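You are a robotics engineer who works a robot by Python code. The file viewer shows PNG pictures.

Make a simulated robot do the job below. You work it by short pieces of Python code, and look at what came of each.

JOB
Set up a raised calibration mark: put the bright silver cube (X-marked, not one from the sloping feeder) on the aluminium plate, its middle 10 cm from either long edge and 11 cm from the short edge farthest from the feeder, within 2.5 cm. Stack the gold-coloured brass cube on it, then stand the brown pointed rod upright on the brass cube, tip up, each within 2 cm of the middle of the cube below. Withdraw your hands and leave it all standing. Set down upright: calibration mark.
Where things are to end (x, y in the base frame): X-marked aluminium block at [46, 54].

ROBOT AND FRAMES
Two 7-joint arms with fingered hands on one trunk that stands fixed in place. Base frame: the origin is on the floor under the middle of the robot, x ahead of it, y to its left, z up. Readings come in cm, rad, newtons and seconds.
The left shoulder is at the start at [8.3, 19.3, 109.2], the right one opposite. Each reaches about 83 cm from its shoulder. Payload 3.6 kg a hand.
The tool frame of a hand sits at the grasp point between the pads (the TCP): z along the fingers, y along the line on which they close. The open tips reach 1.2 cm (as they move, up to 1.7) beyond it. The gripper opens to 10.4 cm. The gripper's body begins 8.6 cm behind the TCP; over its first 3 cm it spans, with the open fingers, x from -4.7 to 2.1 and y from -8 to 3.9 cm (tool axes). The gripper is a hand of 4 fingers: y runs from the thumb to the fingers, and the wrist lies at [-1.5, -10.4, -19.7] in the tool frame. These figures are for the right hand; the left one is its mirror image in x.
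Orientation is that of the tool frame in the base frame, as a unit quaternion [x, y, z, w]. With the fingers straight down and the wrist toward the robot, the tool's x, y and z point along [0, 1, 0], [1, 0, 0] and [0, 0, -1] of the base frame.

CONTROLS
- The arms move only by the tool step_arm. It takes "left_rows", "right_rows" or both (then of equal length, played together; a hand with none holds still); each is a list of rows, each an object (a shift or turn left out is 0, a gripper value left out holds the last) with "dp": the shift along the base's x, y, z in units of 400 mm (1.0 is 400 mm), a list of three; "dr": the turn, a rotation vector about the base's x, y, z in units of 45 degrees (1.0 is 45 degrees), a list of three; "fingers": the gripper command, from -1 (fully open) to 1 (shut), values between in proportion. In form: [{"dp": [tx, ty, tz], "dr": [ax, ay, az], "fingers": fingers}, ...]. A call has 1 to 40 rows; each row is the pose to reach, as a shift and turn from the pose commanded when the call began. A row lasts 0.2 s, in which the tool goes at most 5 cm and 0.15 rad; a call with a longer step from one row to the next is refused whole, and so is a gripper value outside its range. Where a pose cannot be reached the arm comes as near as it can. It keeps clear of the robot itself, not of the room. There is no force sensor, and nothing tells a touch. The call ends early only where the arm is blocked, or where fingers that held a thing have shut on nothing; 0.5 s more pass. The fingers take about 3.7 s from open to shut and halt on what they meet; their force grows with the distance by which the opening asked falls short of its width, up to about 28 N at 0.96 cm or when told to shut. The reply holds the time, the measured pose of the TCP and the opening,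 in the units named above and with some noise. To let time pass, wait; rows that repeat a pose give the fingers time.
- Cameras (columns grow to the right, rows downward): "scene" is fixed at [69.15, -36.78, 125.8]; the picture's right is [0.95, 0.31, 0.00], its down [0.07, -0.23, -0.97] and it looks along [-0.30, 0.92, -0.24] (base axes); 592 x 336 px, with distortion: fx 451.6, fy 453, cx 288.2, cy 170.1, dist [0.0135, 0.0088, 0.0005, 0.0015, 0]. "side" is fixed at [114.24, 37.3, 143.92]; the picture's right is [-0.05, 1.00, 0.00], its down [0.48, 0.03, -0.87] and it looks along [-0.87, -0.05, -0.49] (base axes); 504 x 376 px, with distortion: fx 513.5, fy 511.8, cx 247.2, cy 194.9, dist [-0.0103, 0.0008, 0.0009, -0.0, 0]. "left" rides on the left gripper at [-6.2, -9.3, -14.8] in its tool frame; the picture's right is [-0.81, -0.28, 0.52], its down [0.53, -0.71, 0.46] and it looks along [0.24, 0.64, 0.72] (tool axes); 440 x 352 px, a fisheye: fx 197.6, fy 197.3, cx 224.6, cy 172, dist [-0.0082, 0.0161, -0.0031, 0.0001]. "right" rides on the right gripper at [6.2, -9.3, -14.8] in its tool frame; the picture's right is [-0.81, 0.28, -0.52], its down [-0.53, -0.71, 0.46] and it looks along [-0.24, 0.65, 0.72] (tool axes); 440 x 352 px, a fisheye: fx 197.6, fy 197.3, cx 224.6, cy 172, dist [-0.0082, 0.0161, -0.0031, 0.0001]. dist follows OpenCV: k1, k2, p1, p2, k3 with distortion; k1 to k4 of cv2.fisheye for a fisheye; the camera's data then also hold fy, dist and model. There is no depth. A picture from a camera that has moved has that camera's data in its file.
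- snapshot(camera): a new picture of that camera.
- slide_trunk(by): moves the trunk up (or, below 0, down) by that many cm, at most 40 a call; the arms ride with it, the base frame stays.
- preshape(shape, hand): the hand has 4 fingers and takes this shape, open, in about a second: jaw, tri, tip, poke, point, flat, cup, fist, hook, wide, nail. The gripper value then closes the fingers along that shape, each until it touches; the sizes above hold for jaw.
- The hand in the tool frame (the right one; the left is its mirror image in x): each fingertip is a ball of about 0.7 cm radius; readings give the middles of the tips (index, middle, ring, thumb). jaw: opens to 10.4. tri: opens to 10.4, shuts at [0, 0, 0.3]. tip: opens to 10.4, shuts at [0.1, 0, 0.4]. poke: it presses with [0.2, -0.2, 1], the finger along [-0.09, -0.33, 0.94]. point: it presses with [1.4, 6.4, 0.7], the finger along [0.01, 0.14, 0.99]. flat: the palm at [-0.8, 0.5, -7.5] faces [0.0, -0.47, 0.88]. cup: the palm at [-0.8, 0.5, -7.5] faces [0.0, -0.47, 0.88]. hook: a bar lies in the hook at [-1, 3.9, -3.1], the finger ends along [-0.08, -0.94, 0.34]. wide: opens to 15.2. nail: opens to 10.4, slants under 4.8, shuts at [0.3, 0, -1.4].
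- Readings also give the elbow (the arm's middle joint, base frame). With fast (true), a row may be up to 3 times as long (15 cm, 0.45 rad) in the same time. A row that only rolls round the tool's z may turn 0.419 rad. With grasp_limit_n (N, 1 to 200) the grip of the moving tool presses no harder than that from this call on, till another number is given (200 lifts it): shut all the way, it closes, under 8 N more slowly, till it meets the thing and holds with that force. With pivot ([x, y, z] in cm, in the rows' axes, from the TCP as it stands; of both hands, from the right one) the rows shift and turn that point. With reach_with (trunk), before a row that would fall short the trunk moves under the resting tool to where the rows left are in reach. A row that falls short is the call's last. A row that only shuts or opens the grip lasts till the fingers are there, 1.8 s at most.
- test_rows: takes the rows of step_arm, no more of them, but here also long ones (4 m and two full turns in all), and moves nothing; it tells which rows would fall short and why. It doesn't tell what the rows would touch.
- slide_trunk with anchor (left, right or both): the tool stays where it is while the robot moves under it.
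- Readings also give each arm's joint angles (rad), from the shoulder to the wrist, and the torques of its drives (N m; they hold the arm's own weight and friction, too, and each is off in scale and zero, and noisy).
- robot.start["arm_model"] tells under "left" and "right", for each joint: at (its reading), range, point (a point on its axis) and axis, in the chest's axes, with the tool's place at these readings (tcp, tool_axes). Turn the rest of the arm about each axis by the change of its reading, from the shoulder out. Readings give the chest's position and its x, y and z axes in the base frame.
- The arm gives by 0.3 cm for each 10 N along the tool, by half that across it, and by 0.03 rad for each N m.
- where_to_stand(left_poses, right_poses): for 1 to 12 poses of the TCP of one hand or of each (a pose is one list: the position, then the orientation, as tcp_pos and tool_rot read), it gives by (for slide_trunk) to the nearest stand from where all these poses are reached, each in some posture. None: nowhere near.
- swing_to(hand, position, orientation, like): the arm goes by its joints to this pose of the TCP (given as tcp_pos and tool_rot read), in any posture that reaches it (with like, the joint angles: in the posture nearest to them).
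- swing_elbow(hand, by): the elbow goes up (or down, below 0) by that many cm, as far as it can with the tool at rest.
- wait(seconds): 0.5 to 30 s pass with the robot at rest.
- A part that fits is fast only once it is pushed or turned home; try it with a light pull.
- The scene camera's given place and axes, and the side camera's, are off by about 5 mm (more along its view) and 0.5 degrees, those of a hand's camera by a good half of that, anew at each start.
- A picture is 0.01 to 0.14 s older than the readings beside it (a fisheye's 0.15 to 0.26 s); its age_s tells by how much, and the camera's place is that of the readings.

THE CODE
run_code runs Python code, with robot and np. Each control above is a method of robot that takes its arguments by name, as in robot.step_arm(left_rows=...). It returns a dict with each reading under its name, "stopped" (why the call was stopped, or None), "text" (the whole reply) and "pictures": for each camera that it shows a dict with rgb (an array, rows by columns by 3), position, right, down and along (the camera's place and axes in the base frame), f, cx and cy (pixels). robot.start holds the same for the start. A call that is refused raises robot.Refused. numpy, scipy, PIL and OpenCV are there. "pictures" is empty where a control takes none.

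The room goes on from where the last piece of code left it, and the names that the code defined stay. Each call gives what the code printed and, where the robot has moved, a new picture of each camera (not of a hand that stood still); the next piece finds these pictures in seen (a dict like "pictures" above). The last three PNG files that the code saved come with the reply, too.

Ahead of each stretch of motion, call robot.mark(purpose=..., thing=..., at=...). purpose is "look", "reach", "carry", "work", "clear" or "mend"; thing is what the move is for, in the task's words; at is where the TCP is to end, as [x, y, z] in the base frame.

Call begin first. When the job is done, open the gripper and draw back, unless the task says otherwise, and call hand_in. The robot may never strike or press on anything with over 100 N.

Request:
begin()

```text
The code runs in /workdir/runs/start0.
clock: 0.0
left_tcp_pos: [40.42, 42.31, 112.31]
left_tool_rot: [0.707, 0.707, 0.0, 0.0]
left_opening: 10.37
left_shape: jaw
left_fingertips: [[-0.64, 5.8, 0.27], [1.16, 5.88, 0.37], [2.79, 5.96, 0.0], [-0.04, -5.87, 0.22]]
left_joint angles: [0.703, 1.583, 0.677, 1.892, 1.632, -1.716, 0.333]
left_joint torques: [5.53, 13.11, 5.81, -1.26, -0.15, 0.66, 0.05]
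left_elbow: [10.25, 50.15, 111.73]
right_tcp_pos: [46.52, 4.34, 109.87]
right_tool_rot: [0.707, 0.707, 0.0, 0.001]
right_opening: 10.35
right_shape: jaw
right_fingertips: [[0.59, 5.84, 0.35], [-1.08, 5.9, 0.38], [-2.76, 5.92, 0.11], [0.06, -5.89, 0.19]]
right_joint angles: [2.517, 0.269, -1.285, 1.847, -1.78, 1.84, -1.632]
right_joint torques: [10.41, 0.54, 9.31, -2.66, -0.48, -0.2, 0.06]
right_elbow: [36.89, -24.94, 120.92]
trunk travel left (down, up): [-32.3, 21.3]
chest position: [6.55, 0.04, 110.21]
chest axes: [[0.8377, 0.0002, -0.5461], [-0.0002, 1.0, 0.0], [0.5461, 0.0001, 0.8377]]
at 0 s; pictures: scene, right, left, side
```

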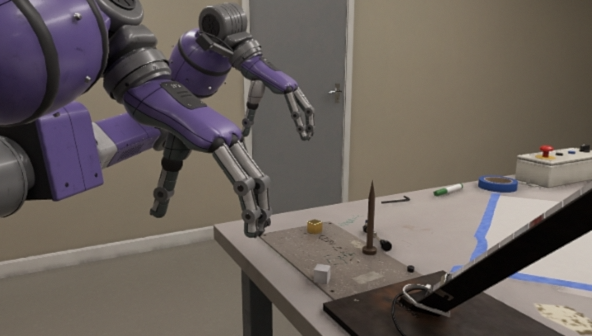

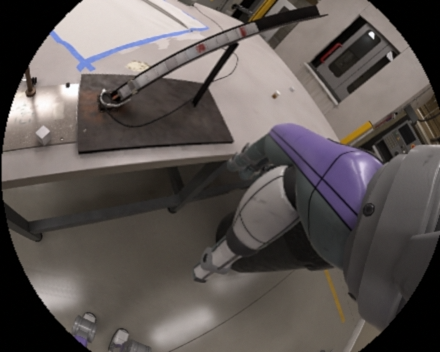

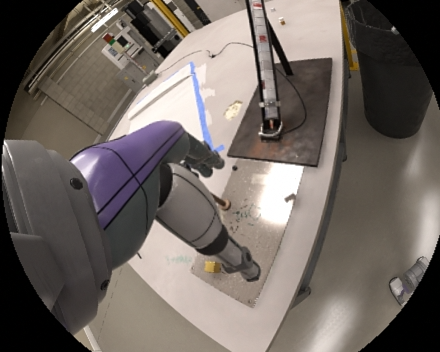

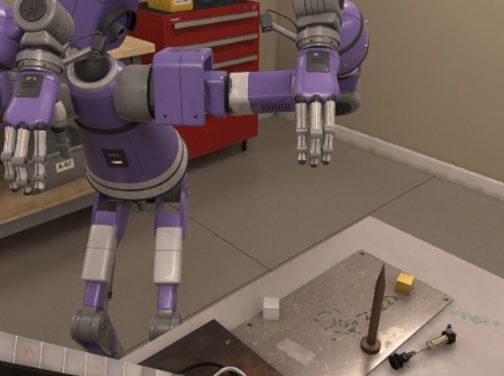

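```python
import cv2, json
from PIL import Image
S=robot.start
print(S.keys())
for k,p in S['pictures'].items():
    print(k,{a:(b if a!='rgb' else b.shape) for a,b in p.items()})
print(json.dumps(S['arm_model']))
def crop(p,box,s,name,grid=True):
    im=p['rgb'] if isinstance(p,dict) else p
    x0,y0,x1,y1=box
    c=cv2.resize(np.ascontiguousarray(im[y0:y1,x0:x1]),None,fx=s,fy=s,interpolation=cv2.INTER_CUBIC)
    if grid:
        for x in range((x0//10+1)*10,x1,10):
            X=int((x-x0+.5)*s); cv2.line(c,(X,0),(X,6),(0,255,255),1)
            if x%20==0: cv2.putText(c,str(x),(X-12,18),0,.4,(0,255,255),1)
        for y in range((y0//10+1)*10,y1,10):
            Y=int((y-y0+.5)*s); cv2.line(c,(0,Y),(6,Y),(0,255,255),1)
            if y%20==0: cv2.putText(c,str(y),(8,Y+4),0,.4,(0,255,255),1)
    Image.fromarray(c).save(name)
P=S['pictures']
crop(P['side'],(220,230,480,376),5,'a.png')
crop(P['scene'],(240,165,450,325),6,'b.png')
crop(P['left'],(170,130,340,330),5,'c.png')
```

```text
dict_keys(['stopped', 'text', 'clock', 'left_tcp_pos', 'left_tool_rot', 'left_opening', 'left_shape', 'left_fingertips', 'left_joint angles', 'left_joint torques', 'left_elbow', 'right_tcp_pos', 'right_tool_rot', 'right_opening', 'right_shape', 'right_fingertips', 'right_joint angles', 'right_joint torques', 'right_elbow', 'trunk travel left (down, up)', 'chest position', 'chest axes', 'pictures', 'arm_model'])
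scene {'position': array([ 69.15, -36.78, 125.8 ]), 'right': array([0.9516, 0.3074, 0.    ]), 'down': array([ 0.075 , -0.2321, -0.9698]), 'along': array([-0.2981,  0.9229, -0.2439]), 'f': 451.6, 'cx': 288.2, 'cy': 170.1, 'fy': 453.0, 'dist': array([0.0135, 0.0088, 0.0005, 0.0015, 0.    ]), 'model': 'radial', 'age_s': 0.05, 'rgb': (336, 592, 3)}
right {'position': array([ 37.39,  10.48, 124.54]), 'right': array([ 0.2753, -0.8108,  0.5165]), 'down': array([-0.7128, -0.5327, -0.4563]), 'along': array([ 0.6452, -0.2425, -0.7246]), 'f': 197.6, 'cx': 224.6, 'cy': 172.0, 'fy': 197.3, 'dist': array([-0.0082,  0.0161, -0.0031,  0.0001]), 'model': 'fisheye', 'age_s': 0.196, 'rgb': (352, 440, 3)}
left {'position': array([ 31.15,  36.04, 127.24]), 'right': array([-0.275 , -0.8094, -0.5188]), 'down': array([-0.7131,  0.5337, -0.4546]), 'along': array([ 0.6449,  0.2449, -0.724 ]), 'f': 197.6, 'cx': 224.6, 'cy': 172.0, 'fy': 197.3, 'dist': array([-0.0082,  0.0161, -0.0031,  0.0001]), 'model': 'fisheye', 'age_s': 0.23, 'rgb': (352, 440, 3)}
side {'position': array([114.24,  37.3 , 143.92]), 'right': array([-0.0535,  0.9986,  0.    ]), 'down': array([ 0.485 ,  0.026 , -0.8741]), 'along': array([-0.8729, -0.0468, -0.4857]), 'f': 513.5, 'cx': 247.2, 'cy': 194.9, 'fy': 511.8, 'dist': array([-0.0103,  0.0008,  0.0009, -0.    ,  0.    ]), 'model': 'radial', 'age_s': 0.091, 'rgb': (376, 504, 3)}
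{"left": {"at": [0.70284, 1.58371, 0.67789, 1.89229, 1.63171, -1.71636, 0.33301], "range": [[-1.15192, 2.96706], [-0.40143, 2.56563], [-2.56563, 2.56563], [0.03491, 2.51327], [-2.86234, 2.86234], [-2.00713, 2.00713], [-3.00197, 3.00197]], "point": [[2.0, 12.46, 0.0], [2.0, 19.26, 0.0], [1.92, 28.62, 0.09], [2.29, 50.43, 3.17], [4.12, 50.21, 12.66], [7.68, 43.87, 30.84], [12.85, 43.87, 28.97]], "axis": [[0.0, -1.0, 0.0], [0.763, 0.0, 0.6464], [0.0083, -0.9999, -0.0098], [0.982, 0.01, -0.1888], [-0.1819, 0.3236, -0.9286], [-0.1114, -0.945, -0.3075], [-0.9403, 0.0001, 0.3403]], "slides": [false, false, false, false, false, false, false], "tcp": [27.2, 42.37, 20.02], "tool_axes": [[0.0002, 1.0, 0.0001], [0.8377, -0.0002, 0.5461], [0.5461, 0.0, -0.8377]]}, "right": {"at": [2.51676, 0.26913, -1.28526, 1.84638, -1.77989, 1.83923, -1.63153], "range": [[-1.15192, 2.96706], [-0.40143, 2.56563], [-2.56563, 2.56563], [0.03491, 2.51327], [-2.86234, 2.86234], [-2.00713, 2.00713], [-3.00197, 3.00197]], "point": [[2.0, -12.46, 0.0], [2.0, -19.26, 0.0], [7.28, -21.75, 7.32], [19.36, -24.86, 25.48], [18.77, -16.0, 29.3], [14.27, 2.85, 32.14], [19.44, 2.85, 30.27]], "axis": [[0.0, -1.0, 0.0], [0.8111, 0.0, -0.5849], [0.5639, -0.2659, 0.7819], [-0.822, -0.2715, 0.5005], [-0.2296, 0.9624, 0.1448], [-0.339, 0.0604, -0.9388], [0.9405, 0.0, -0.3397]], "slides": [false, false, false, false, false, false, false], "tcp": [33.8, 4.34, 21.33], "tool_axes": [[0.0, 1.0, -0.0002], [0.8373, 0.0002, 0.5467], [0.5467, -0.0001, -0.8373]]}}
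at 0 s; pictures: a.png, b.png, c.png
```

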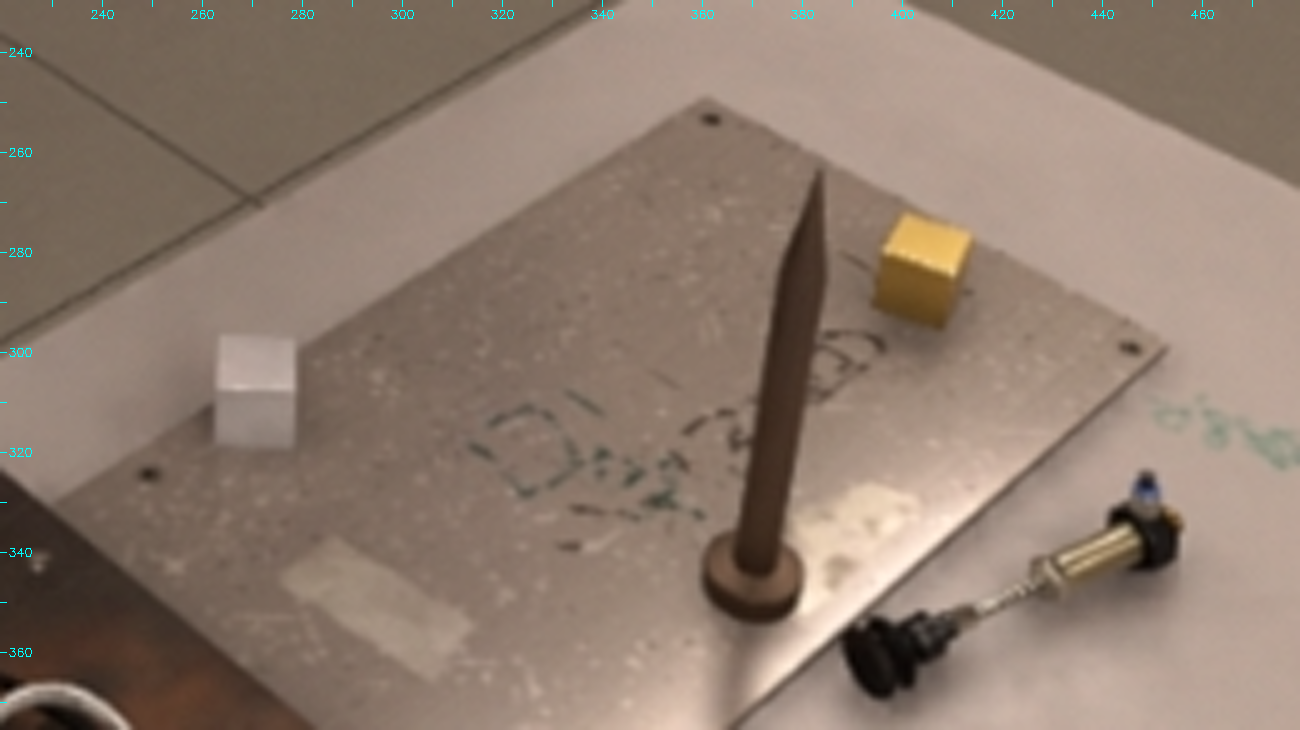

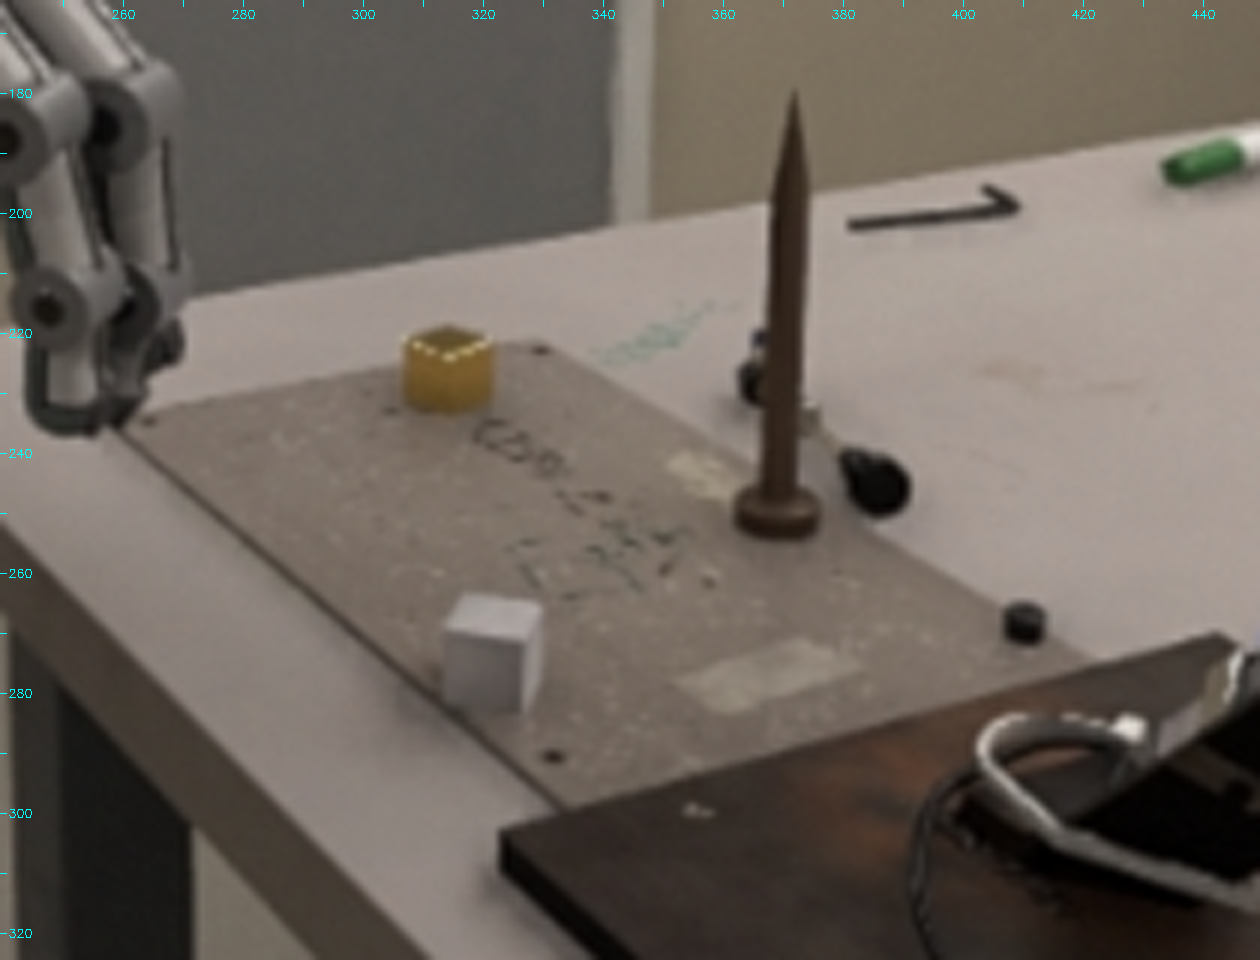

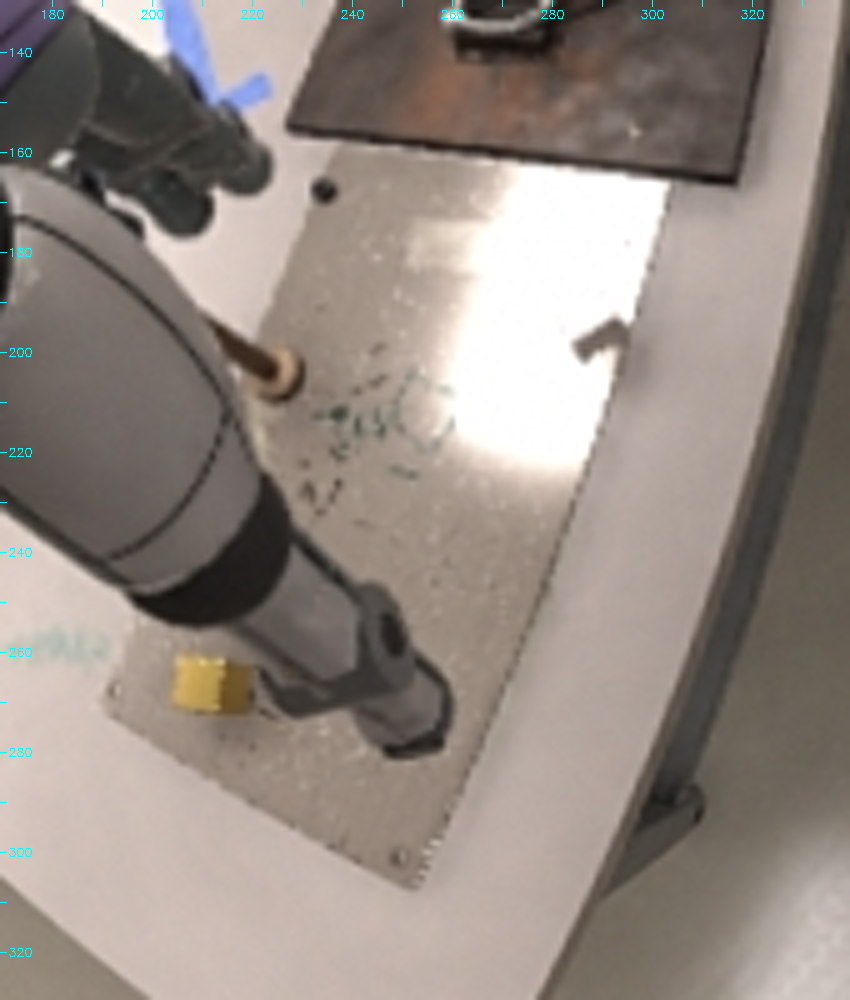

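```python
from scipy.spatial.transform import Rotation as Rot
from scipy.optimize import least_squares
def Kof(p): return np.array([[p['f'],0,p['cx']],[0,p.get('fy',p['f']),p['cy']],[0,0,1.]])
def Rof(p):
    M=np.array([p['right'],p['down'],p['along']],float); u,s,v=np.linalg.svd(M); return u@v
def ray(p,uv):
    a=np.array(uv,float).reshape(1,1,2)
    if p['model']=='fisheye': n=cv2.fisheye.undistortPoints(a,Kof(p),np.array(p['dist'],float))[0,0]
    else: n=cv2.undistortPoints(a,Kof(p),np.array(p['dist'],float))[0,0]
    d=Rof(p).T@np.array([n[0],n[1],1]); return np.array(p['position'],float),d/np.linalg.norm(d)
def proj(p,X):
    X=np.atleast_2d(np.array(X,float)); c=(X-p['position'])@Rof(p).T
    if p['model']=='fisheye':
        r=np.hypot(c[:,0],c[:,1])+1e-9; th=np.arctan2(r,c[:,2]); k=p['dist']
        td=th*(1+k[0]*th**2+k[1]*th**4+k[2]*th**6+k[3]*th**8)
        return np.c_[p['f']*td*c[:,0]/r+p['cx'],p['fy']*td*c[:,1]/r+p['cy']]
    return cv2.projectPoints(c.reshape(-1,1,3),np.zeros(3),np.zeros(3),Kof(p),np.array(p['dist'],float))[0].reshape(-1,2)
def tri(obs):
    A=np.zeros((3,3));b=np.zeros(3)
    for p,uv in obs:
        o,d=ray(p,uv);M=np.eye(3)-np.outer(d,d);A+=M;b+=M@o
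    X=np.linalg.solve(A,b)
    return X.round(2),[ (proj(p,X)[0]-uv).round(1) for p,uv in obs]
def onz(p,uv,z):
    o,d=ray(p,uv);return o+d*(z-o[2])/d[2]
sd=lambda x,y:(P['side'],np.array([220+x/5-.5,230+y/5-.5]))
sc=lambda x,y:(P['scene'],np.array([240+x/6-.5,165+y/6-.5]))
lf=lambda x,y:(P['left'],np.array([170+x/5-.5,130+y/5-.5]))
O={'hole1':[sd(711,119),sc(148,421),lf(400,857)],
'hole2':[sd(1130,347),sc(541,349),lf(114,691)],
'hole3':[sd(150,473),sc(553,756)],
'c1':[sd(706,95),lf(417,890)],
'c2':[sd(1168,345),sc(546,340),lf(101,708)],
'tip':[sd(821,168),sc(796,88)],
'foot':[sd(753,567),sc(777,503),lf(274,372)],
'brass top':[sd(927,245),sc(449,342),lf(198,684)],
'silver top':[sd(257,362),sc(494,616)],
'spot':[sd(38,562),sc(697,810),lf(634,131)],
'knob':[sc(1024,615),lf(323,189)]}
for k,o in O.items(): print(k,*tri(o))
crop(P['right'],(0,40,160,200),6,'a.png')
crop(P['side'],(250,285,295,330),20,'b.png')
crop(P['scene'],(300,250,345,295),20,'c.png')
```

```text
hole1 [33.21 54.98 86.13] [array([0.7, 2.6]), array([-1.7, -2.1]), array([ 0.6, -0.8])]
hole2 [45.93 67.28 86.25] [array([1.4, 3.1]), array([-1.7, -2.4]), array([ 1.2, -0.6])]
hole3 [53.88 34.26 86.33] [array([-1.1,  3.7]), array([-2. , -2.9])]
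c1 [31.39 54.81 86.54] [array([-0.3,  0.1]), array([-0.2,  0.1])]
c2 [45.6  68.69 86.05] [array([1.5, 3.4]), array([-2.6, -2.1]), array([ 0.6, -1.2])]
tip [ 57.92  52.52 102.1 ] [array([-0.6,  3.5]), array([-1.2, -2. ])]
foot [57.75 52.6  87.14] [array([0.3, 4. ]), array([-1.9, -2.6]), array([ 0.6, -0.4])]
brass top [43.75 60.61 88.62] [array([1.3, 2.9]), array([-1.7, -2.3]), array([ 1.2, -0.7])]
silver top [51.29 37.56 88.82] [array([-0.9,  3.5]), array([-1.7, -2.7])]
spot [58.59 31.1  87.1 ] [array([-1.5,  3.7]), array([-2.4, -2.7]), array([-0.3, -0. ])]
knob [66.91 46.69 86.49] [array([ 0.2, -0.1]), array([0.1, 0.1])]
at 0 s; pictures: a.png, b.png, c.png
```

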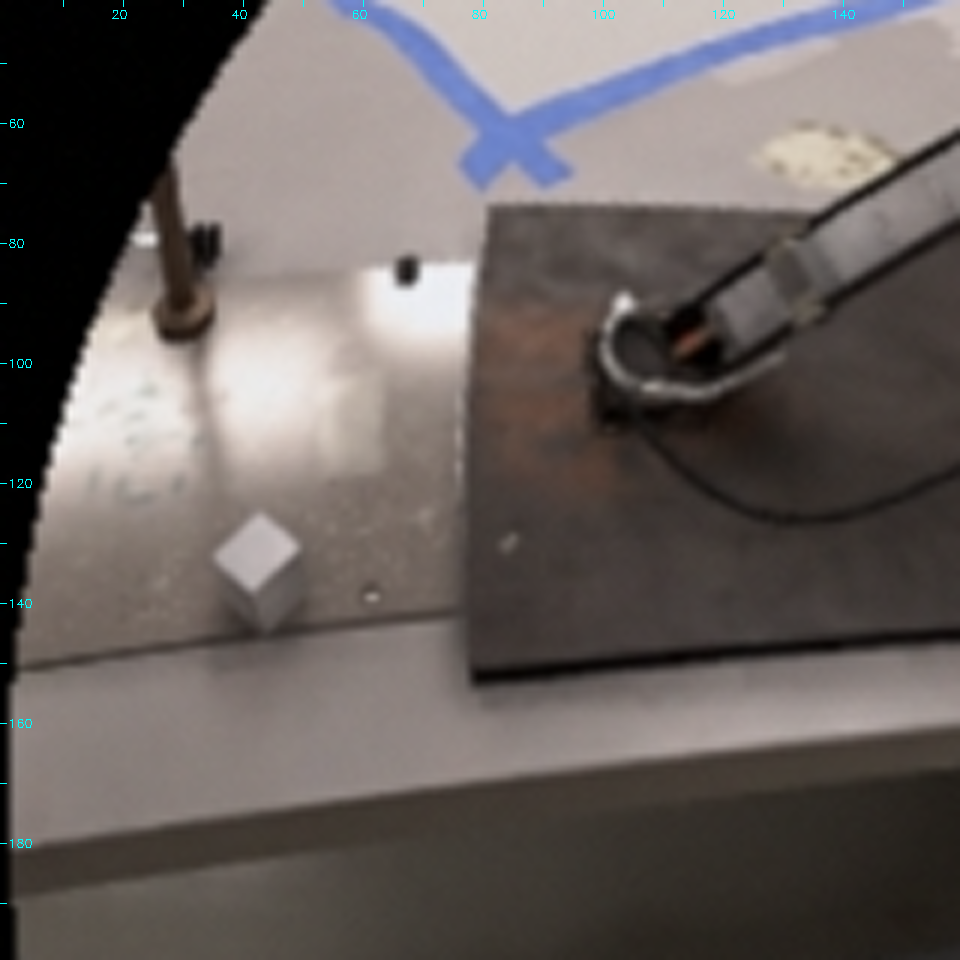

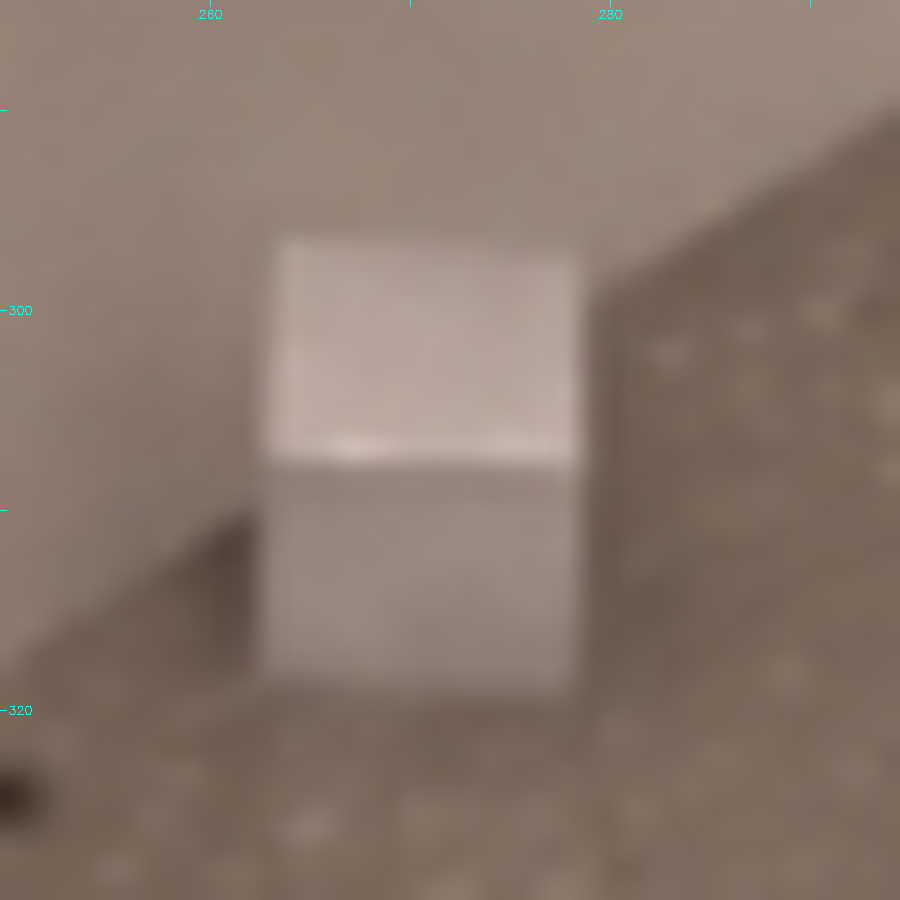

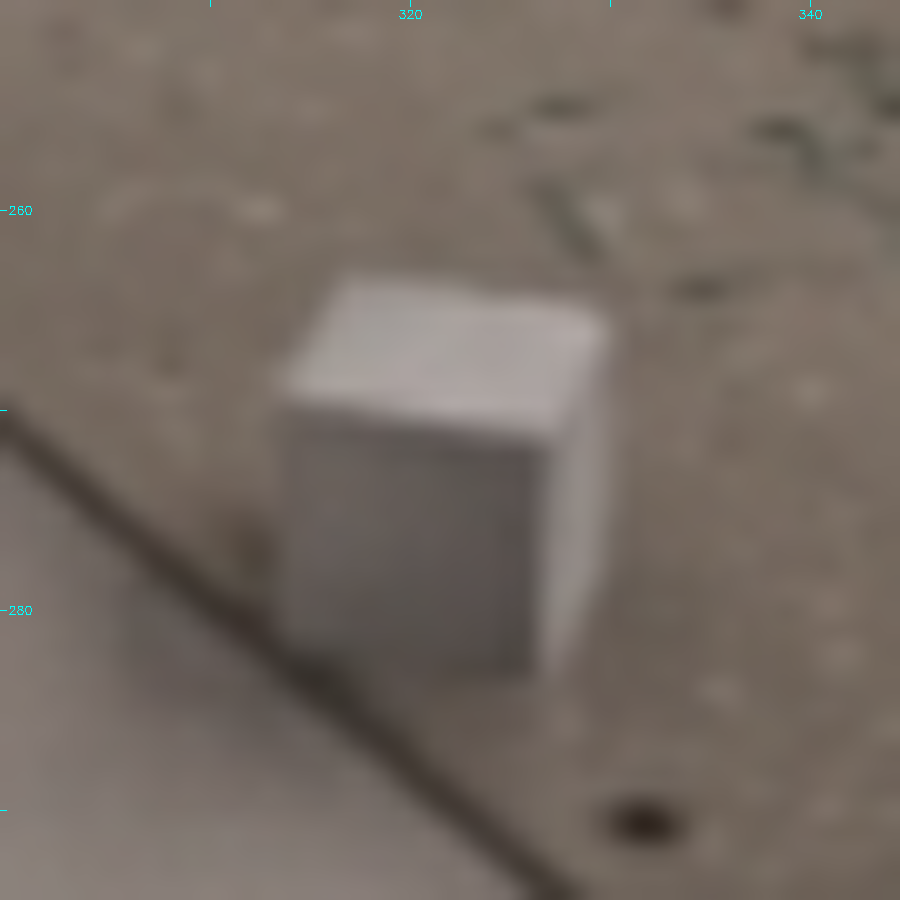

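```python
def snap(cam,n=5):
    L=[robot.snapshot(camera=cam)['pictures'][cam] for i in range(n)]
    p=dict(L[-1]); p['rgb']=np.mean([l['rgb'] for l in L],0).round().astype(np.uint8)
    for k in('position','right','down','along'): p[k]=np.mean([l[k] for l in L],0)
    return p
A0={c:snap(c) for c in('side','scene','left','right')}
crop(A0['right'],(90,0,330,130),5,'a.png')
crop(A0['side'],(385,262,425,302),20,'b.png')
crop(A0['scene'],(295,208,335,248),20,'c.png')
for c in A0: print(c,A0[c]['position'])
```

```text
side [114.24  37.3  143.92]
scene [ 69.15 -36.78 125.8 ]
left [ 31.15  36.04 127.24]
right [ 37.39  10.48 124.54]
at 0 s; pictures: a.png, b.png, c.png
```

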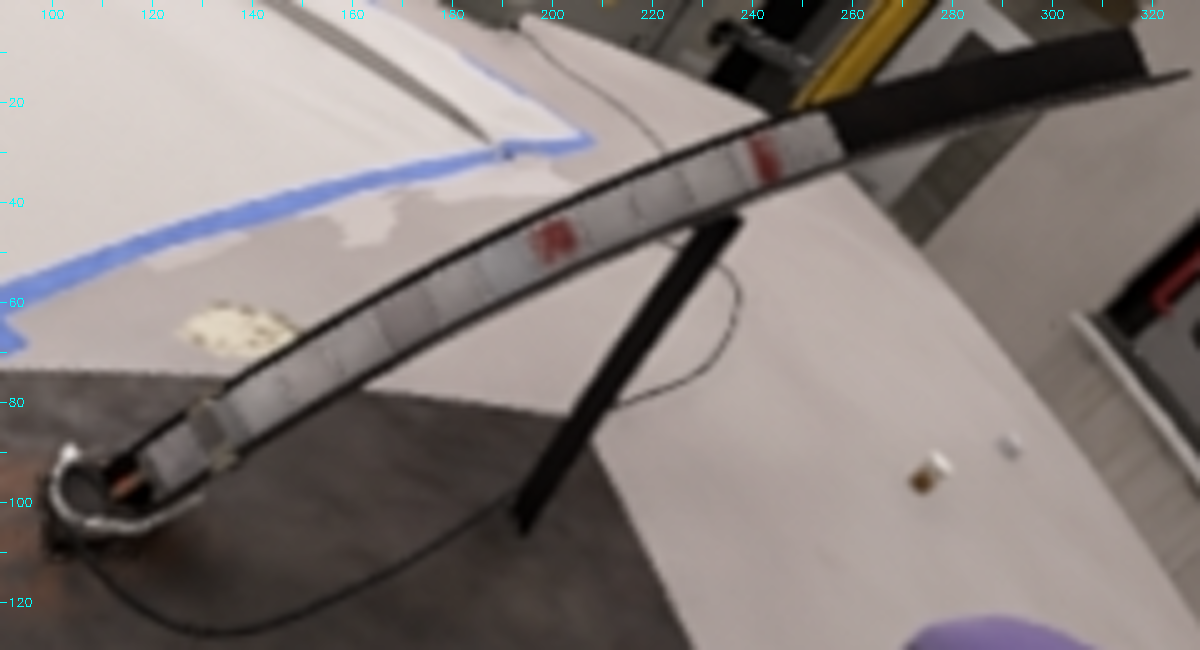

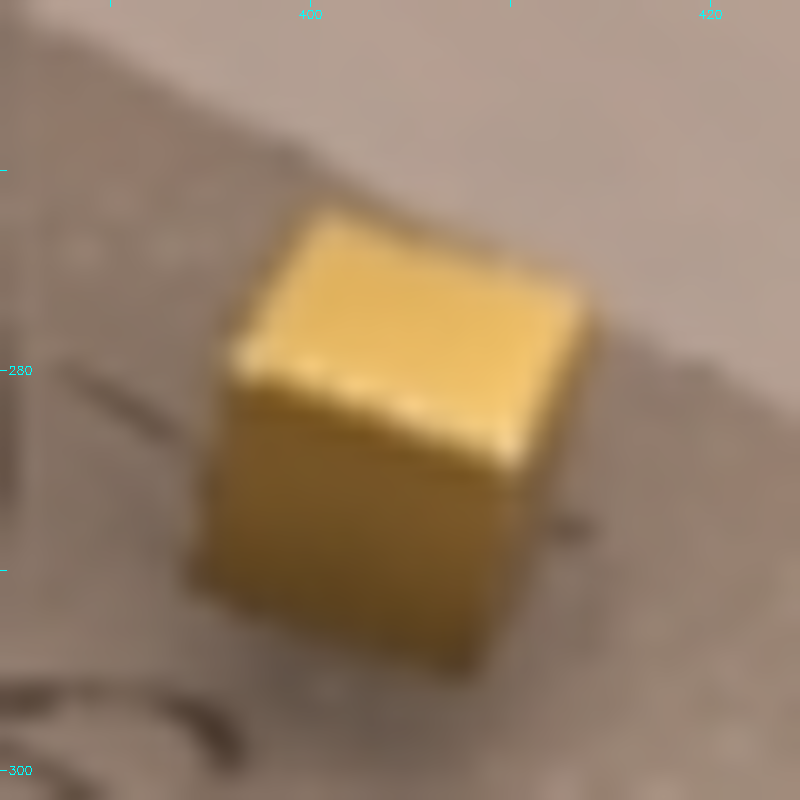

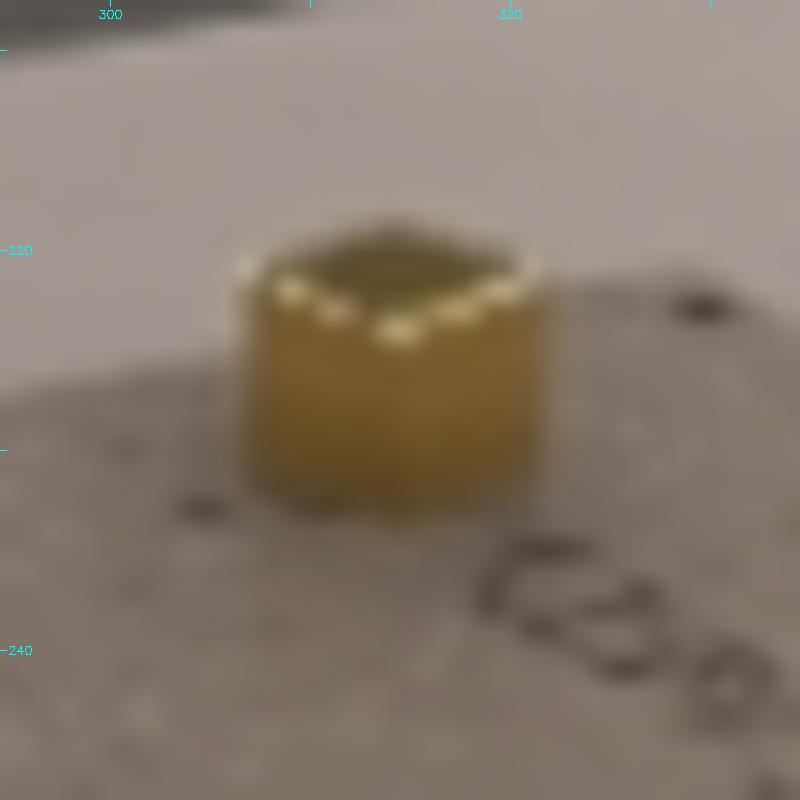

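```python
for uv in [(275,93.5),(291,88.7)]:
    X=onz(A0['right'],uv,86.5); print(X, np.linalg.norm(X-A0['right']['position'])/197.6,'cm/px', proj(A0['left'],X))
def tips(r,h):
    R=Rot.from_quat(r[h+'_tool_rot']); return R.apply(np.array(r[h+'_fingertips']))+np.array(r[h+'_tcp_pos'])
def cropm(p,box,s,name,pts=None,lines=None):
    crop(p,box,s,name); c=np.array(Image.open(name)); x0,y0=box[:2]
    f=lambda q:(int(round((q[0]-x0+.5)*s)),int(round((q[1]-y0+.5)*s)))
    if pts is not None:
        for q in proj(p,pts): cv2.circle(c,f(q),3,(255,0,0),-1)
    if lines is not None:
        for a,b in lines:
            q=proj(p,[a,b]); cv2.line(c,f(q[0]),f(q[1]),(0,255,0),1,cv2.LINE_AA)
    Image.fromarray(c).save(name)
T=np.r_[tips(S,'left'),tips(S,'right')]
cropm(A0['side'],(0,100,350,220),4,'a.png',T)
cropm(A0['scene'],(140,90,330,250),6,'b.png',T)
cropm(A0['left'],(160,0,320,300),4,'c.png',T[:4])
```

```text
[138.93326689 -12.91758518  86.5       ] 0.5613879796090123 cm/px [[279.44526018  23.36640976]]
[167.04510087 -24.90101891  86.5       ] 0.7068608681858769 cm/px [[272.53389539  11.57610748]]
at 0 s; pictures: a.png, b.png, c.png
```

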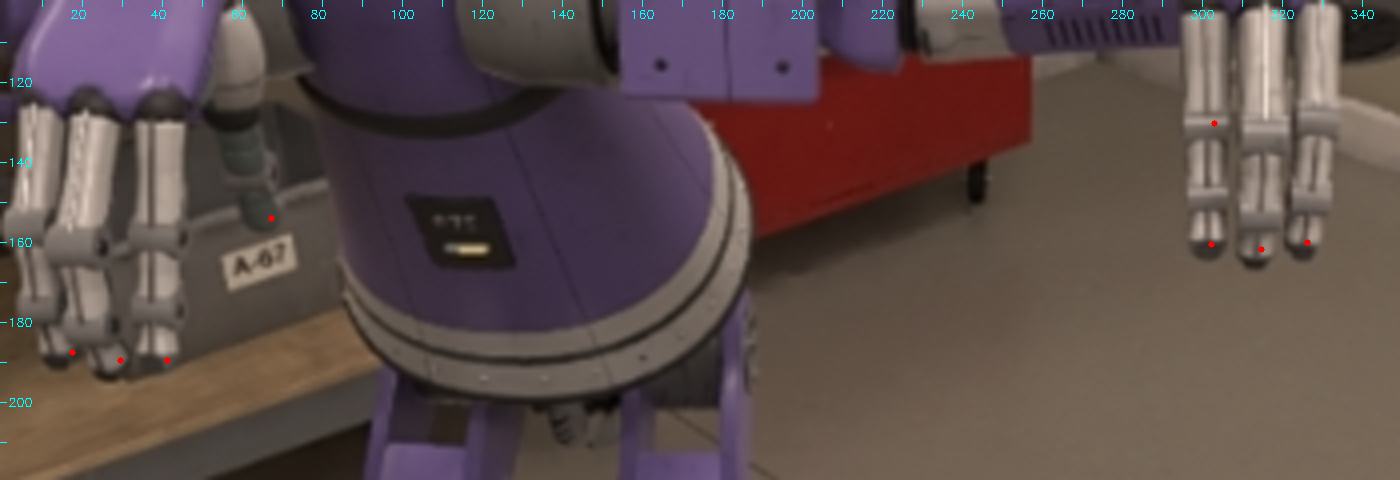

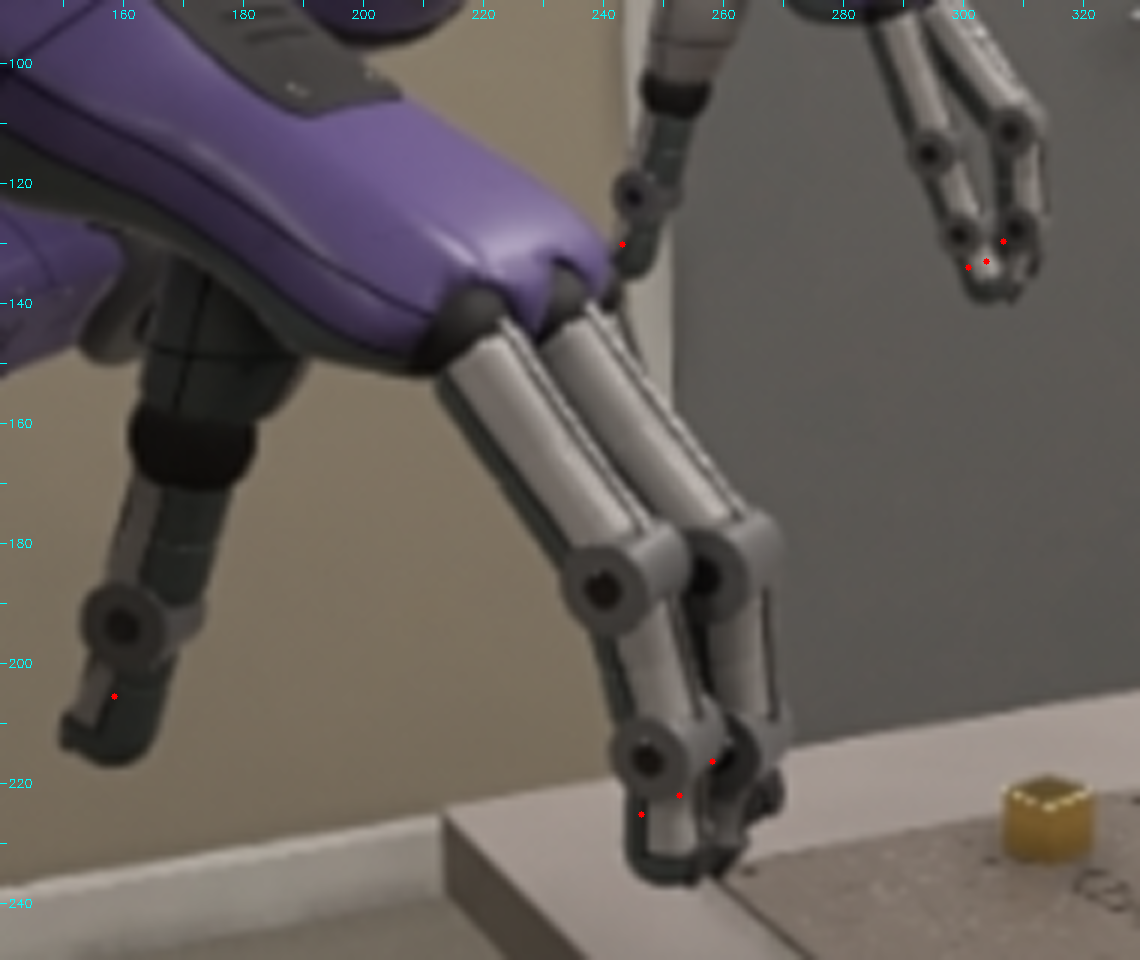

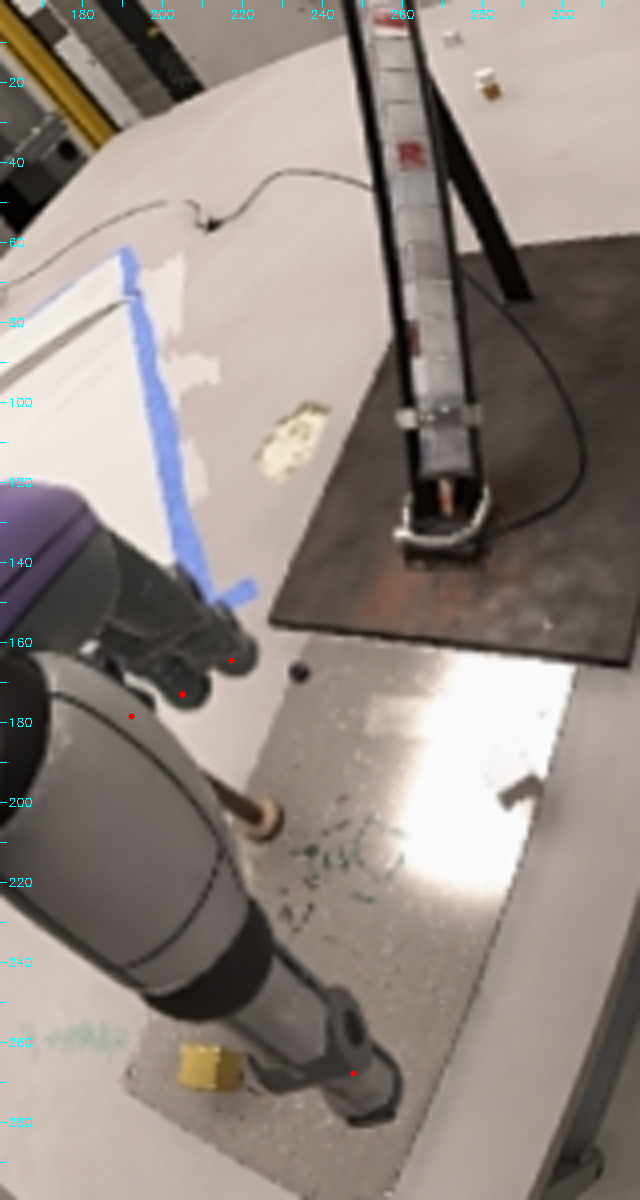

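```python
def adj(p,d):
    q=dict(p); R=Rof(p); q['position']=np.array(p['position'])+R.T@d[:3]
    R2=Rot.from_rotvec(d[3:]).as_matrix()@R; q['right'],q['down'],q['along']=R2; return q
cams=['side','scene','left','right']
def Z(cam,box,s,pic=None):
    pic=pic if pic is not None else A0[cam]
    return lambda x,y:(cam,pic,np.array([box[0]+x/s-.5,box[1]+y/s-.5]))
sd=Z('side',(220,230),5); sc=Z('scene',(240,165),6); lf=Z('left',(170,130),5); rt=Z('right',(0,40),6)
sdS=Z('side',(250,285),20); scS=Z('scene',(300,250),20); sdB=Z('side',(385,262),20); scB=Z('scene',(295,208),20)
lf2=Z('left',(160,0),4); rt2=Z('right',(90,0),5); sdT=Z('side',(0,100),4); scT=Z('scene',(140,90),6)
V={'zp':[86.2],'h1':[33.2,55],'h2':[45.9,67.3],'h3':[53.9,34.3],'c1':[31.4,54.8],'c2':[45.6,68.7],'rod':[57.8,52.6,16,1],'spot':[58.6,31.1,87.1],'knob':[66.9,46.7,86.8],
   'S':[51.3,37.6,0.05,2.5],'B':[43.7,60.6,-0.4,2.5],'fa':[57,28,87],'fb':[74,45,87],'far':[167,-25,86.5]}
for c in cams: V[c]=[0]*6
def cub(v,k,i,j,top,z0=None):
    x,y,a,s=v[k]; z0=v['zp'][0] if z0 is None else z0
    return np.array([x+s/2*(i*np.cos(a)-j*np.sin(a)),y+s/2*(i*np.sin(a)+j*np.cos(a)),z0+s*top])
pl=lambda k:(lambda v:np.r_[v[k],v['zp']]); pt=lambda k:(lambda v:v[k])
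cb=lambda k,i,j,t:(lambda v:cub(v,k,i,j,t)); fx=lambda X:(lambda v:np.array(X))
OB=[]
def add(f,*obs,s=.5):
    for o in obs: OB.append((f,)+o+(s,))
add(pl('h1'),sd(711,119),sc(148,421),lf(400,857))
add(pl('h2'),sd(1130,347),sc(541,349),lf(114,691))
add(pl('h3'),sd(150,473),sc(553,756),rt(372,594))
add(pl('c1'),sd(706,95),lf(417,890))
add(pl('c2'),sd(1168,345),lf(101,708))
add(lambda v:np.r_[v['rod'][:2],v['zp'][0]+v['rod'][2]],sd(821,168),sc(796,88),s=.8)
add(lambda v:np.r_[v['rod'][:2],v['zp'][0]+v['rod'][3]],sd(754,566),sc(777,502),lf(273,372),rt(183,306),s=.7)
add(pt('spot'),sd(38,562),sc(697,810),lf(634,131),rt(508,543))
add(pt('knob'),sc(1024,623),lf(323,189),rt(407,270))
add(pt('fa'),sc(500,832),lf(738,180),rt(472,670),s=.8)
add(pt('fb'),sc(1222,631),lf(287,127),rt(489,204),s=.8)
add(pt('far'),lf2(452,39),rt2(1009,446),s=.8)
add(cb('S',-1,-1,1),sdS(275,238),scS(282,395),rt(254,592))
add(cb('S',-1,1,1),sdS(580,255),scS(345,274),rt(212,555))
add(cb('S',1,1,1),sdS(584,466),scS(612,308),rt(260,511))
add(cb('S',1,-1,1),sdS(265,458),scS(552,435),rt(302,547))
add(cb('S',1,-1,0),sdS(260,683),scS(545,685))
add(cb('S',1,1,0),sdS(575,697)); add(cb('S',-1,-1,0),rt(266,635))
add(cb('B',-1,-1,1),sdB(318,203),scB(243,266),lf(220,712))
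add(cb('B',-1,1,1),sdB(598,293),scB(395,220),lf(172,709))
add(cb('B',1,1,1),sdB(520,468),scB(545,266),lf(177,657))
add(cb('B',1,-1,1),sdB(228,368),scB(398,335),lf(224,658))
add(cb('B',1,-1,0),sdB(188,588),scB(398,530)); add(cb('B',1,1,0),sdB(470,685))
add(fx(T[0]),sdT(1207,244),s=1.2);add(fx(T[1]),sdT(1255,251),s=1.2);add(fx(T[2]),sdT(1303,243),s=1.2)
add(fx(T[4]),sdT(157,359),s=1.5);add(fx(T[7]),sdT(262,216),s=1.5)
add(fx(T[7]),scT(116,728),s=1.5);add(fx(T[3]),scT(628,257),s=1.5);add(fx(T[6]),scT(662,847),s=2)
PRI=[]
def solve():
    keys=list(V); n=np.cumsum([0]+[len(V[k]) for k in keys])
    un=lambda x:{k:x[n[i]:n[i+1]] for i,k in enumerate(keys)}
    def res(x):
        v=un(x); r=[]; cache={}
        for f,c,p,uv,s in OB:
            if id(p) not in cache: cache[id(p)]=adj(p,v[c])
            r+=list((proj(cache[id(p)],f(v))[0]-uv)/s)
        for c in cams:
            k=1 if c in('side','scene') else .55
            r+=list(v[c][:3]/(np.array([.4,.4,.7])*k))+list(v[c][3:]/(.007*k))
        for g in PRI: r+=list(np.atleast_1d(g(v)))
        return np.array(r)
    o=least_squares(res,np.concatenate([V[k] for k in keys]).astype(float),loss='soft_l1',f_scale=2,x_scale='jac')
    v=un(o.x); sg=un(np.sqrt(np.diag(np.linalg.pinv(o.jac.T@o.jac))))
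    for k in keys: V[k]=v[k]; print(k,v[k].round(3),'+-',sg[k].round(2))
    r=res(o.x)[:2*len(OB)].reshape(-1,2); print('rms',np.sqrt((r**2).mean()),[(i,OB[i][1],r[i].round(1)) for i in range(len(OB)) if abs(r[i]).max()>2])
np.set_printoptions(suppress=True,linewidth=150)
solve()
c1,c2=V['c1'],V['c2']; print(np.linalg.norm(c2-c1)); u=(V['h3']-V['h1']);u/=np.linalg.norm(u); print(u,(c1+c2)/2+11*u)
```

```text
zp [86.721] +- [0.14]
h1 [33.202 55.044] +- [0.2  0.17]
h2 [45.697 67.306] +- [0.2  0.21]
h3 [53.5   34.632] +- [0.15 0.12]
c1 [31.605 54.97 ] +- [0.22 0.18]
c2 [45.34  68.626] +- [0.21 0.22]
rod [57.377 52.834 15.638  0.91 ] +- [0.17 0.14 0.14 0.11]
spot [58.188 31.54  87.461] +- [0.15 0.11 0.15]
knob [66.028 46.725 87.204] +- [0.19 0.2  0.2 ]
S [50.931 37.912  0.004  2.483] +- [0.14 0.1  0.02 0.03]
B [43.538 60.657 -0.472  2.497] +- [0.18 0.17 0.02 0.03]
fa [53.242 28.953 87.295] +- [0.17 0.18 0.2 ]
fb [71.816 47.37  87.4  ] +- [0.23 0.28 0.25]
far [167.583 -25.393  86.978] +- [5.91 2.19 1.82]
side [ 0.088 -0.159  0.052  0.002 -0.001  0.002] +- [0.27 0.26 0.3  0.   0.   0.  ]
scene [-0.381 -0.102  1.329 -0.007  0.001 -0.001] +- [0.21 0.18 0.37 0.   0.   0.  ]
left [-0.1    0.126  0.524  0.002  0.001 -0.001] +- [0.16 0.17 0.21 0.   0.   0.  ]
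right [ 0.057  0.062  0.121 -0.    -0.003  0.001] +- [0.19 0.16 0.22 0.   0.   0.  ]
rms 0.4635991108830364 []
19.36830354669581
[ 0.70511231 -0.70909565] [46.22868512 53.99825969]
at 0 s; pictures: none, as the robot has not moved
```

```python
R0=Rot.from_quat([2**-.5,2**-.5,0,0])
def down(yaw): return Rot.from_euler('z',yaw,degrees=True)*R0
cmd={'p':np.array(S['left_tcp_pos'],float),'R':R0,'f':-1.}
def fv(op): return float(np.clip(1-2*op/10.4,-1,1))
from scipy.interpolate import PchipInterpolator
def mkrows(way,R=None,f=None,step=3.,n=None,rspan=(0,1),fspan=(0,1),frm=None):
    c=frm or cmd
    W=np.array([c['p']]+[np.array(w,float) for w in way]); d=np.r_[0,np.cumsum(np.linalg.norm(np.diff(W,axis=0),axis=1)+1e-6)]
    sp=PchipInterpolator(d/d[-1],W); rv=((R if R is not None else c['R'])*c['R'].inv()).as_rotvec()
    if n is None: n=int(max(2,np.ceil(1.5*d[-1]/step),np.ceil(1.5*np.linalg.norm(rv)/.14/(rspan[1]-rspan[0]))))
    ss=lambda t:(lambda t:t*t*(3-2*t))(np.clip(t,0,1)); rows=[]
    for i in range(1,n+1):
        t=i/n; r={'dp':((sp(ss(t))-c['p'])/40).tolist(),'dr':(rv*ss((t-rspan[0])/(rspan[1]-rspan[0]))/(np.pi/4)).tolist()}
        if f is not None: r['fingers']=float(c['f']+(f-c['f'])*np.clip((t-fspan[0])/(fspan[1]-fspan[0]),0,1))
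        rows.append(r)
    return rows
def show(r):
    print('stopped',r['stopped'],{k:r[k] for k in r if k.startswith('left') or k in('clock','chest position','right_tcp_pos')})
def go(way,R=None,f=None,kw={},**k):
    global last
    rows=mkrows(way,R,f,**k); last=robot.step_arm(left_rows=rows,**kw)
    cmd['p']=np.array(way[-1],float)
    if R is not None: cmd['R']=R
    if f is not None: cmd['f']=f
    print(len(rows),'rows'); show(last); return last
def test(poses):
    rows=[{'dp':((np.array(p)-cmd['p'])/40).tolist(),'dr':((R*cmd['R'].inv()).as_rotvec()/(np.pi/4)).tolist()} for p,R in poses]
    print(robot.test_rows(left_rows=rows)['text'])
for yp,yb,yr in[(45,63,45),(0,-27,0)]:
    test([((50.9,37.9,94),down(0)),((50.9,37.9,88.3),down(0)),((50.9,37.9,93),down(0)),((46.2,54,93),down(yp)),((46.2,54,88.3),down(yp)),((46.2,54,94),down(yp)),
      ((43.5,60.7,94),down(yb)),((43.5,60.7,88.3),down(yb)),((43.5,60.7,94),down(yb)),((46.2,54,94),down(yp)),((46.2,54,90.8),down(yp)),((46.2,54,106),down(yr)),((57.4,52.8,106),down(yr)),((57.4,52.8,97),down(yr)),((57.4,52.8,104),down(yr)),((46.2,54,104),down(yr)),((46.2,54,102),down(yr)),((46.2,54,114),down(yr))])
```

```text
every row is in reach
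left fingertips at the last pose, as now bent (base frame): [[50.7, 57.7, 113.6], [49.5, 59.0, 113.5], [48.4, 60.3, 113.9], [42.0, 49.9, 113.7]]
every row is in reach
left fingertips at the last pose, as now bent (base frame): [[51.9, 53.5, 113.6], [52.0, 55.2, 113.5], [52.1, 56.9, 113.9], [40.2, 54.1, 113.7]]
at 0 s; pictures: scene, side
```

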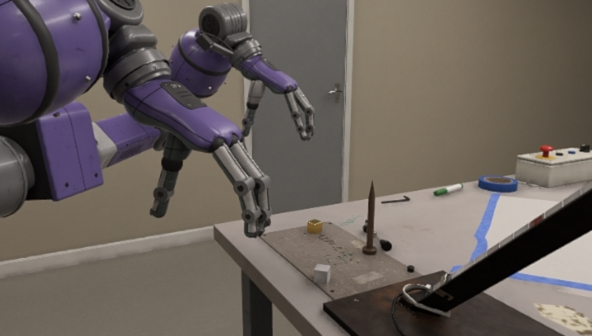

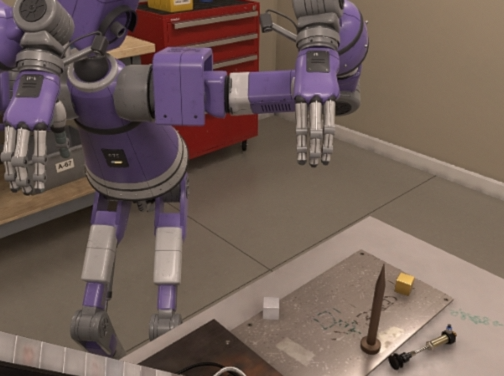

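```python
robot.mark(purpose='reach',thing='bright silver cube',at=[50.9,37.9,88.3])
r=robot.preshape(shape='tri',hand='left'); show(r)
go([(50.9,37.9,93)],f=fv(5.5))
A1={c:snap(c) for c in('side','scene','left')}
def edges(k,z0=None):
    E=[]; q=[(-1,-1),(-1,1),(1,1),(1,-1)]
    for n in range(4):
        a,b=q[n],q[(n+1)%4]
        E+=[(cub(V,k,*a,t,z0),cub(V,k,*b,t,z0)) for t in(0,1)]+[(cub(V,k,*a,0,z0),cub(V,k,*a,1,z0))]
    return E
def view(A,c,X,w,s,name,pts=None,lines=None):
    p=adj(A[c],V[c]); u=proj(p,X)[0].round().astype(int); H,W=p['rgb'].shape[:2]
    box=(max(0,u[0]-w),max(0,u[1]-w),min(W,u[0]+w),min(H,u[1]+w)); print(name,c,[int(b) for b in box],s); cropm(p,box,s,name,pts,lines); return Z(c,box,s,A[c])
T1=tips(last,'left')
za=view(A1,'left',(50.9,37.9,91),60,8,'a.png',T1,edges('S')); zb=view(A1,'side',(50.9,37.9,91),40,12,'b.png',T1); zc=view(A1,'scene',(50.9,37.9,91),40,12,'c.png',T1)
```

```text
stopped None {'clock': 0.9, 'left_tcp_pos': [40.42, 42.3, 112.31], 'left_tool_rot': [0.707, 0.707, 0.0, 0.0], 'left_opening': 10.2, 'left_shape': 'tri', 'left_fingertips': [[-0.83, 5.82, 0.36], [0.91, 5.96, 0.41], [2.51, -0.67, -5.12], [-0.04, -5.87, 0.22]], 'left_joint angles': [0.703, 1.583, 0.677, 1.892, 1.632, -1.716, 0.333], 'left_joint torques': [5.24, 13.07, 5.66, -1.02, -0.16, 0.64, 0.03], 'left_elbow': [10.25, 50.15, 111.73], 'right_tcp_pos': [46.52, 4.34, 109.87], 'chest position': [6.55, 0.04, 110.21]}
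12 rows
stopped None {'clock': 3.8, 'left_tcp_pos': [51.05, 38.01, 92.83], 'left_tool_rot': [0.707, 0.707, 0.0, 0.0], 'left_opening': 5.6, 'left_shape': 'tri', 'left_fingertips': [[-0.85, 3.68, 0.4], [0.91, 3.47, 0.34], [2.54, -0.79, -5.5], [-0.02, -3.38, 0.31]], 'left_joint angles': [0.227, 1.792, 0.312, 1.963, 1.396, -0.885, 0.6], 'left_joint torques': [9.05, 10.74, 7.59, -1.12, -0.28, 0.49, 0.02], 'left_elbow': [13.67, 49.74, 115.41], 'right_tcp_pos': [46.52, 4.35, 109.88], "left joints allow a turn about the tool's z of": [3.142, -2.793], 'chest position': [6.55, 0.04, 110.21]}
a.png left [176, 155, 296, 275] 8
b.png side [231, 253, 311, 333] 12
c.png scene [282, 218, 362, 298] 12
at 4 s; pictures: scene, left, side, a.png, b.png, c.png
```

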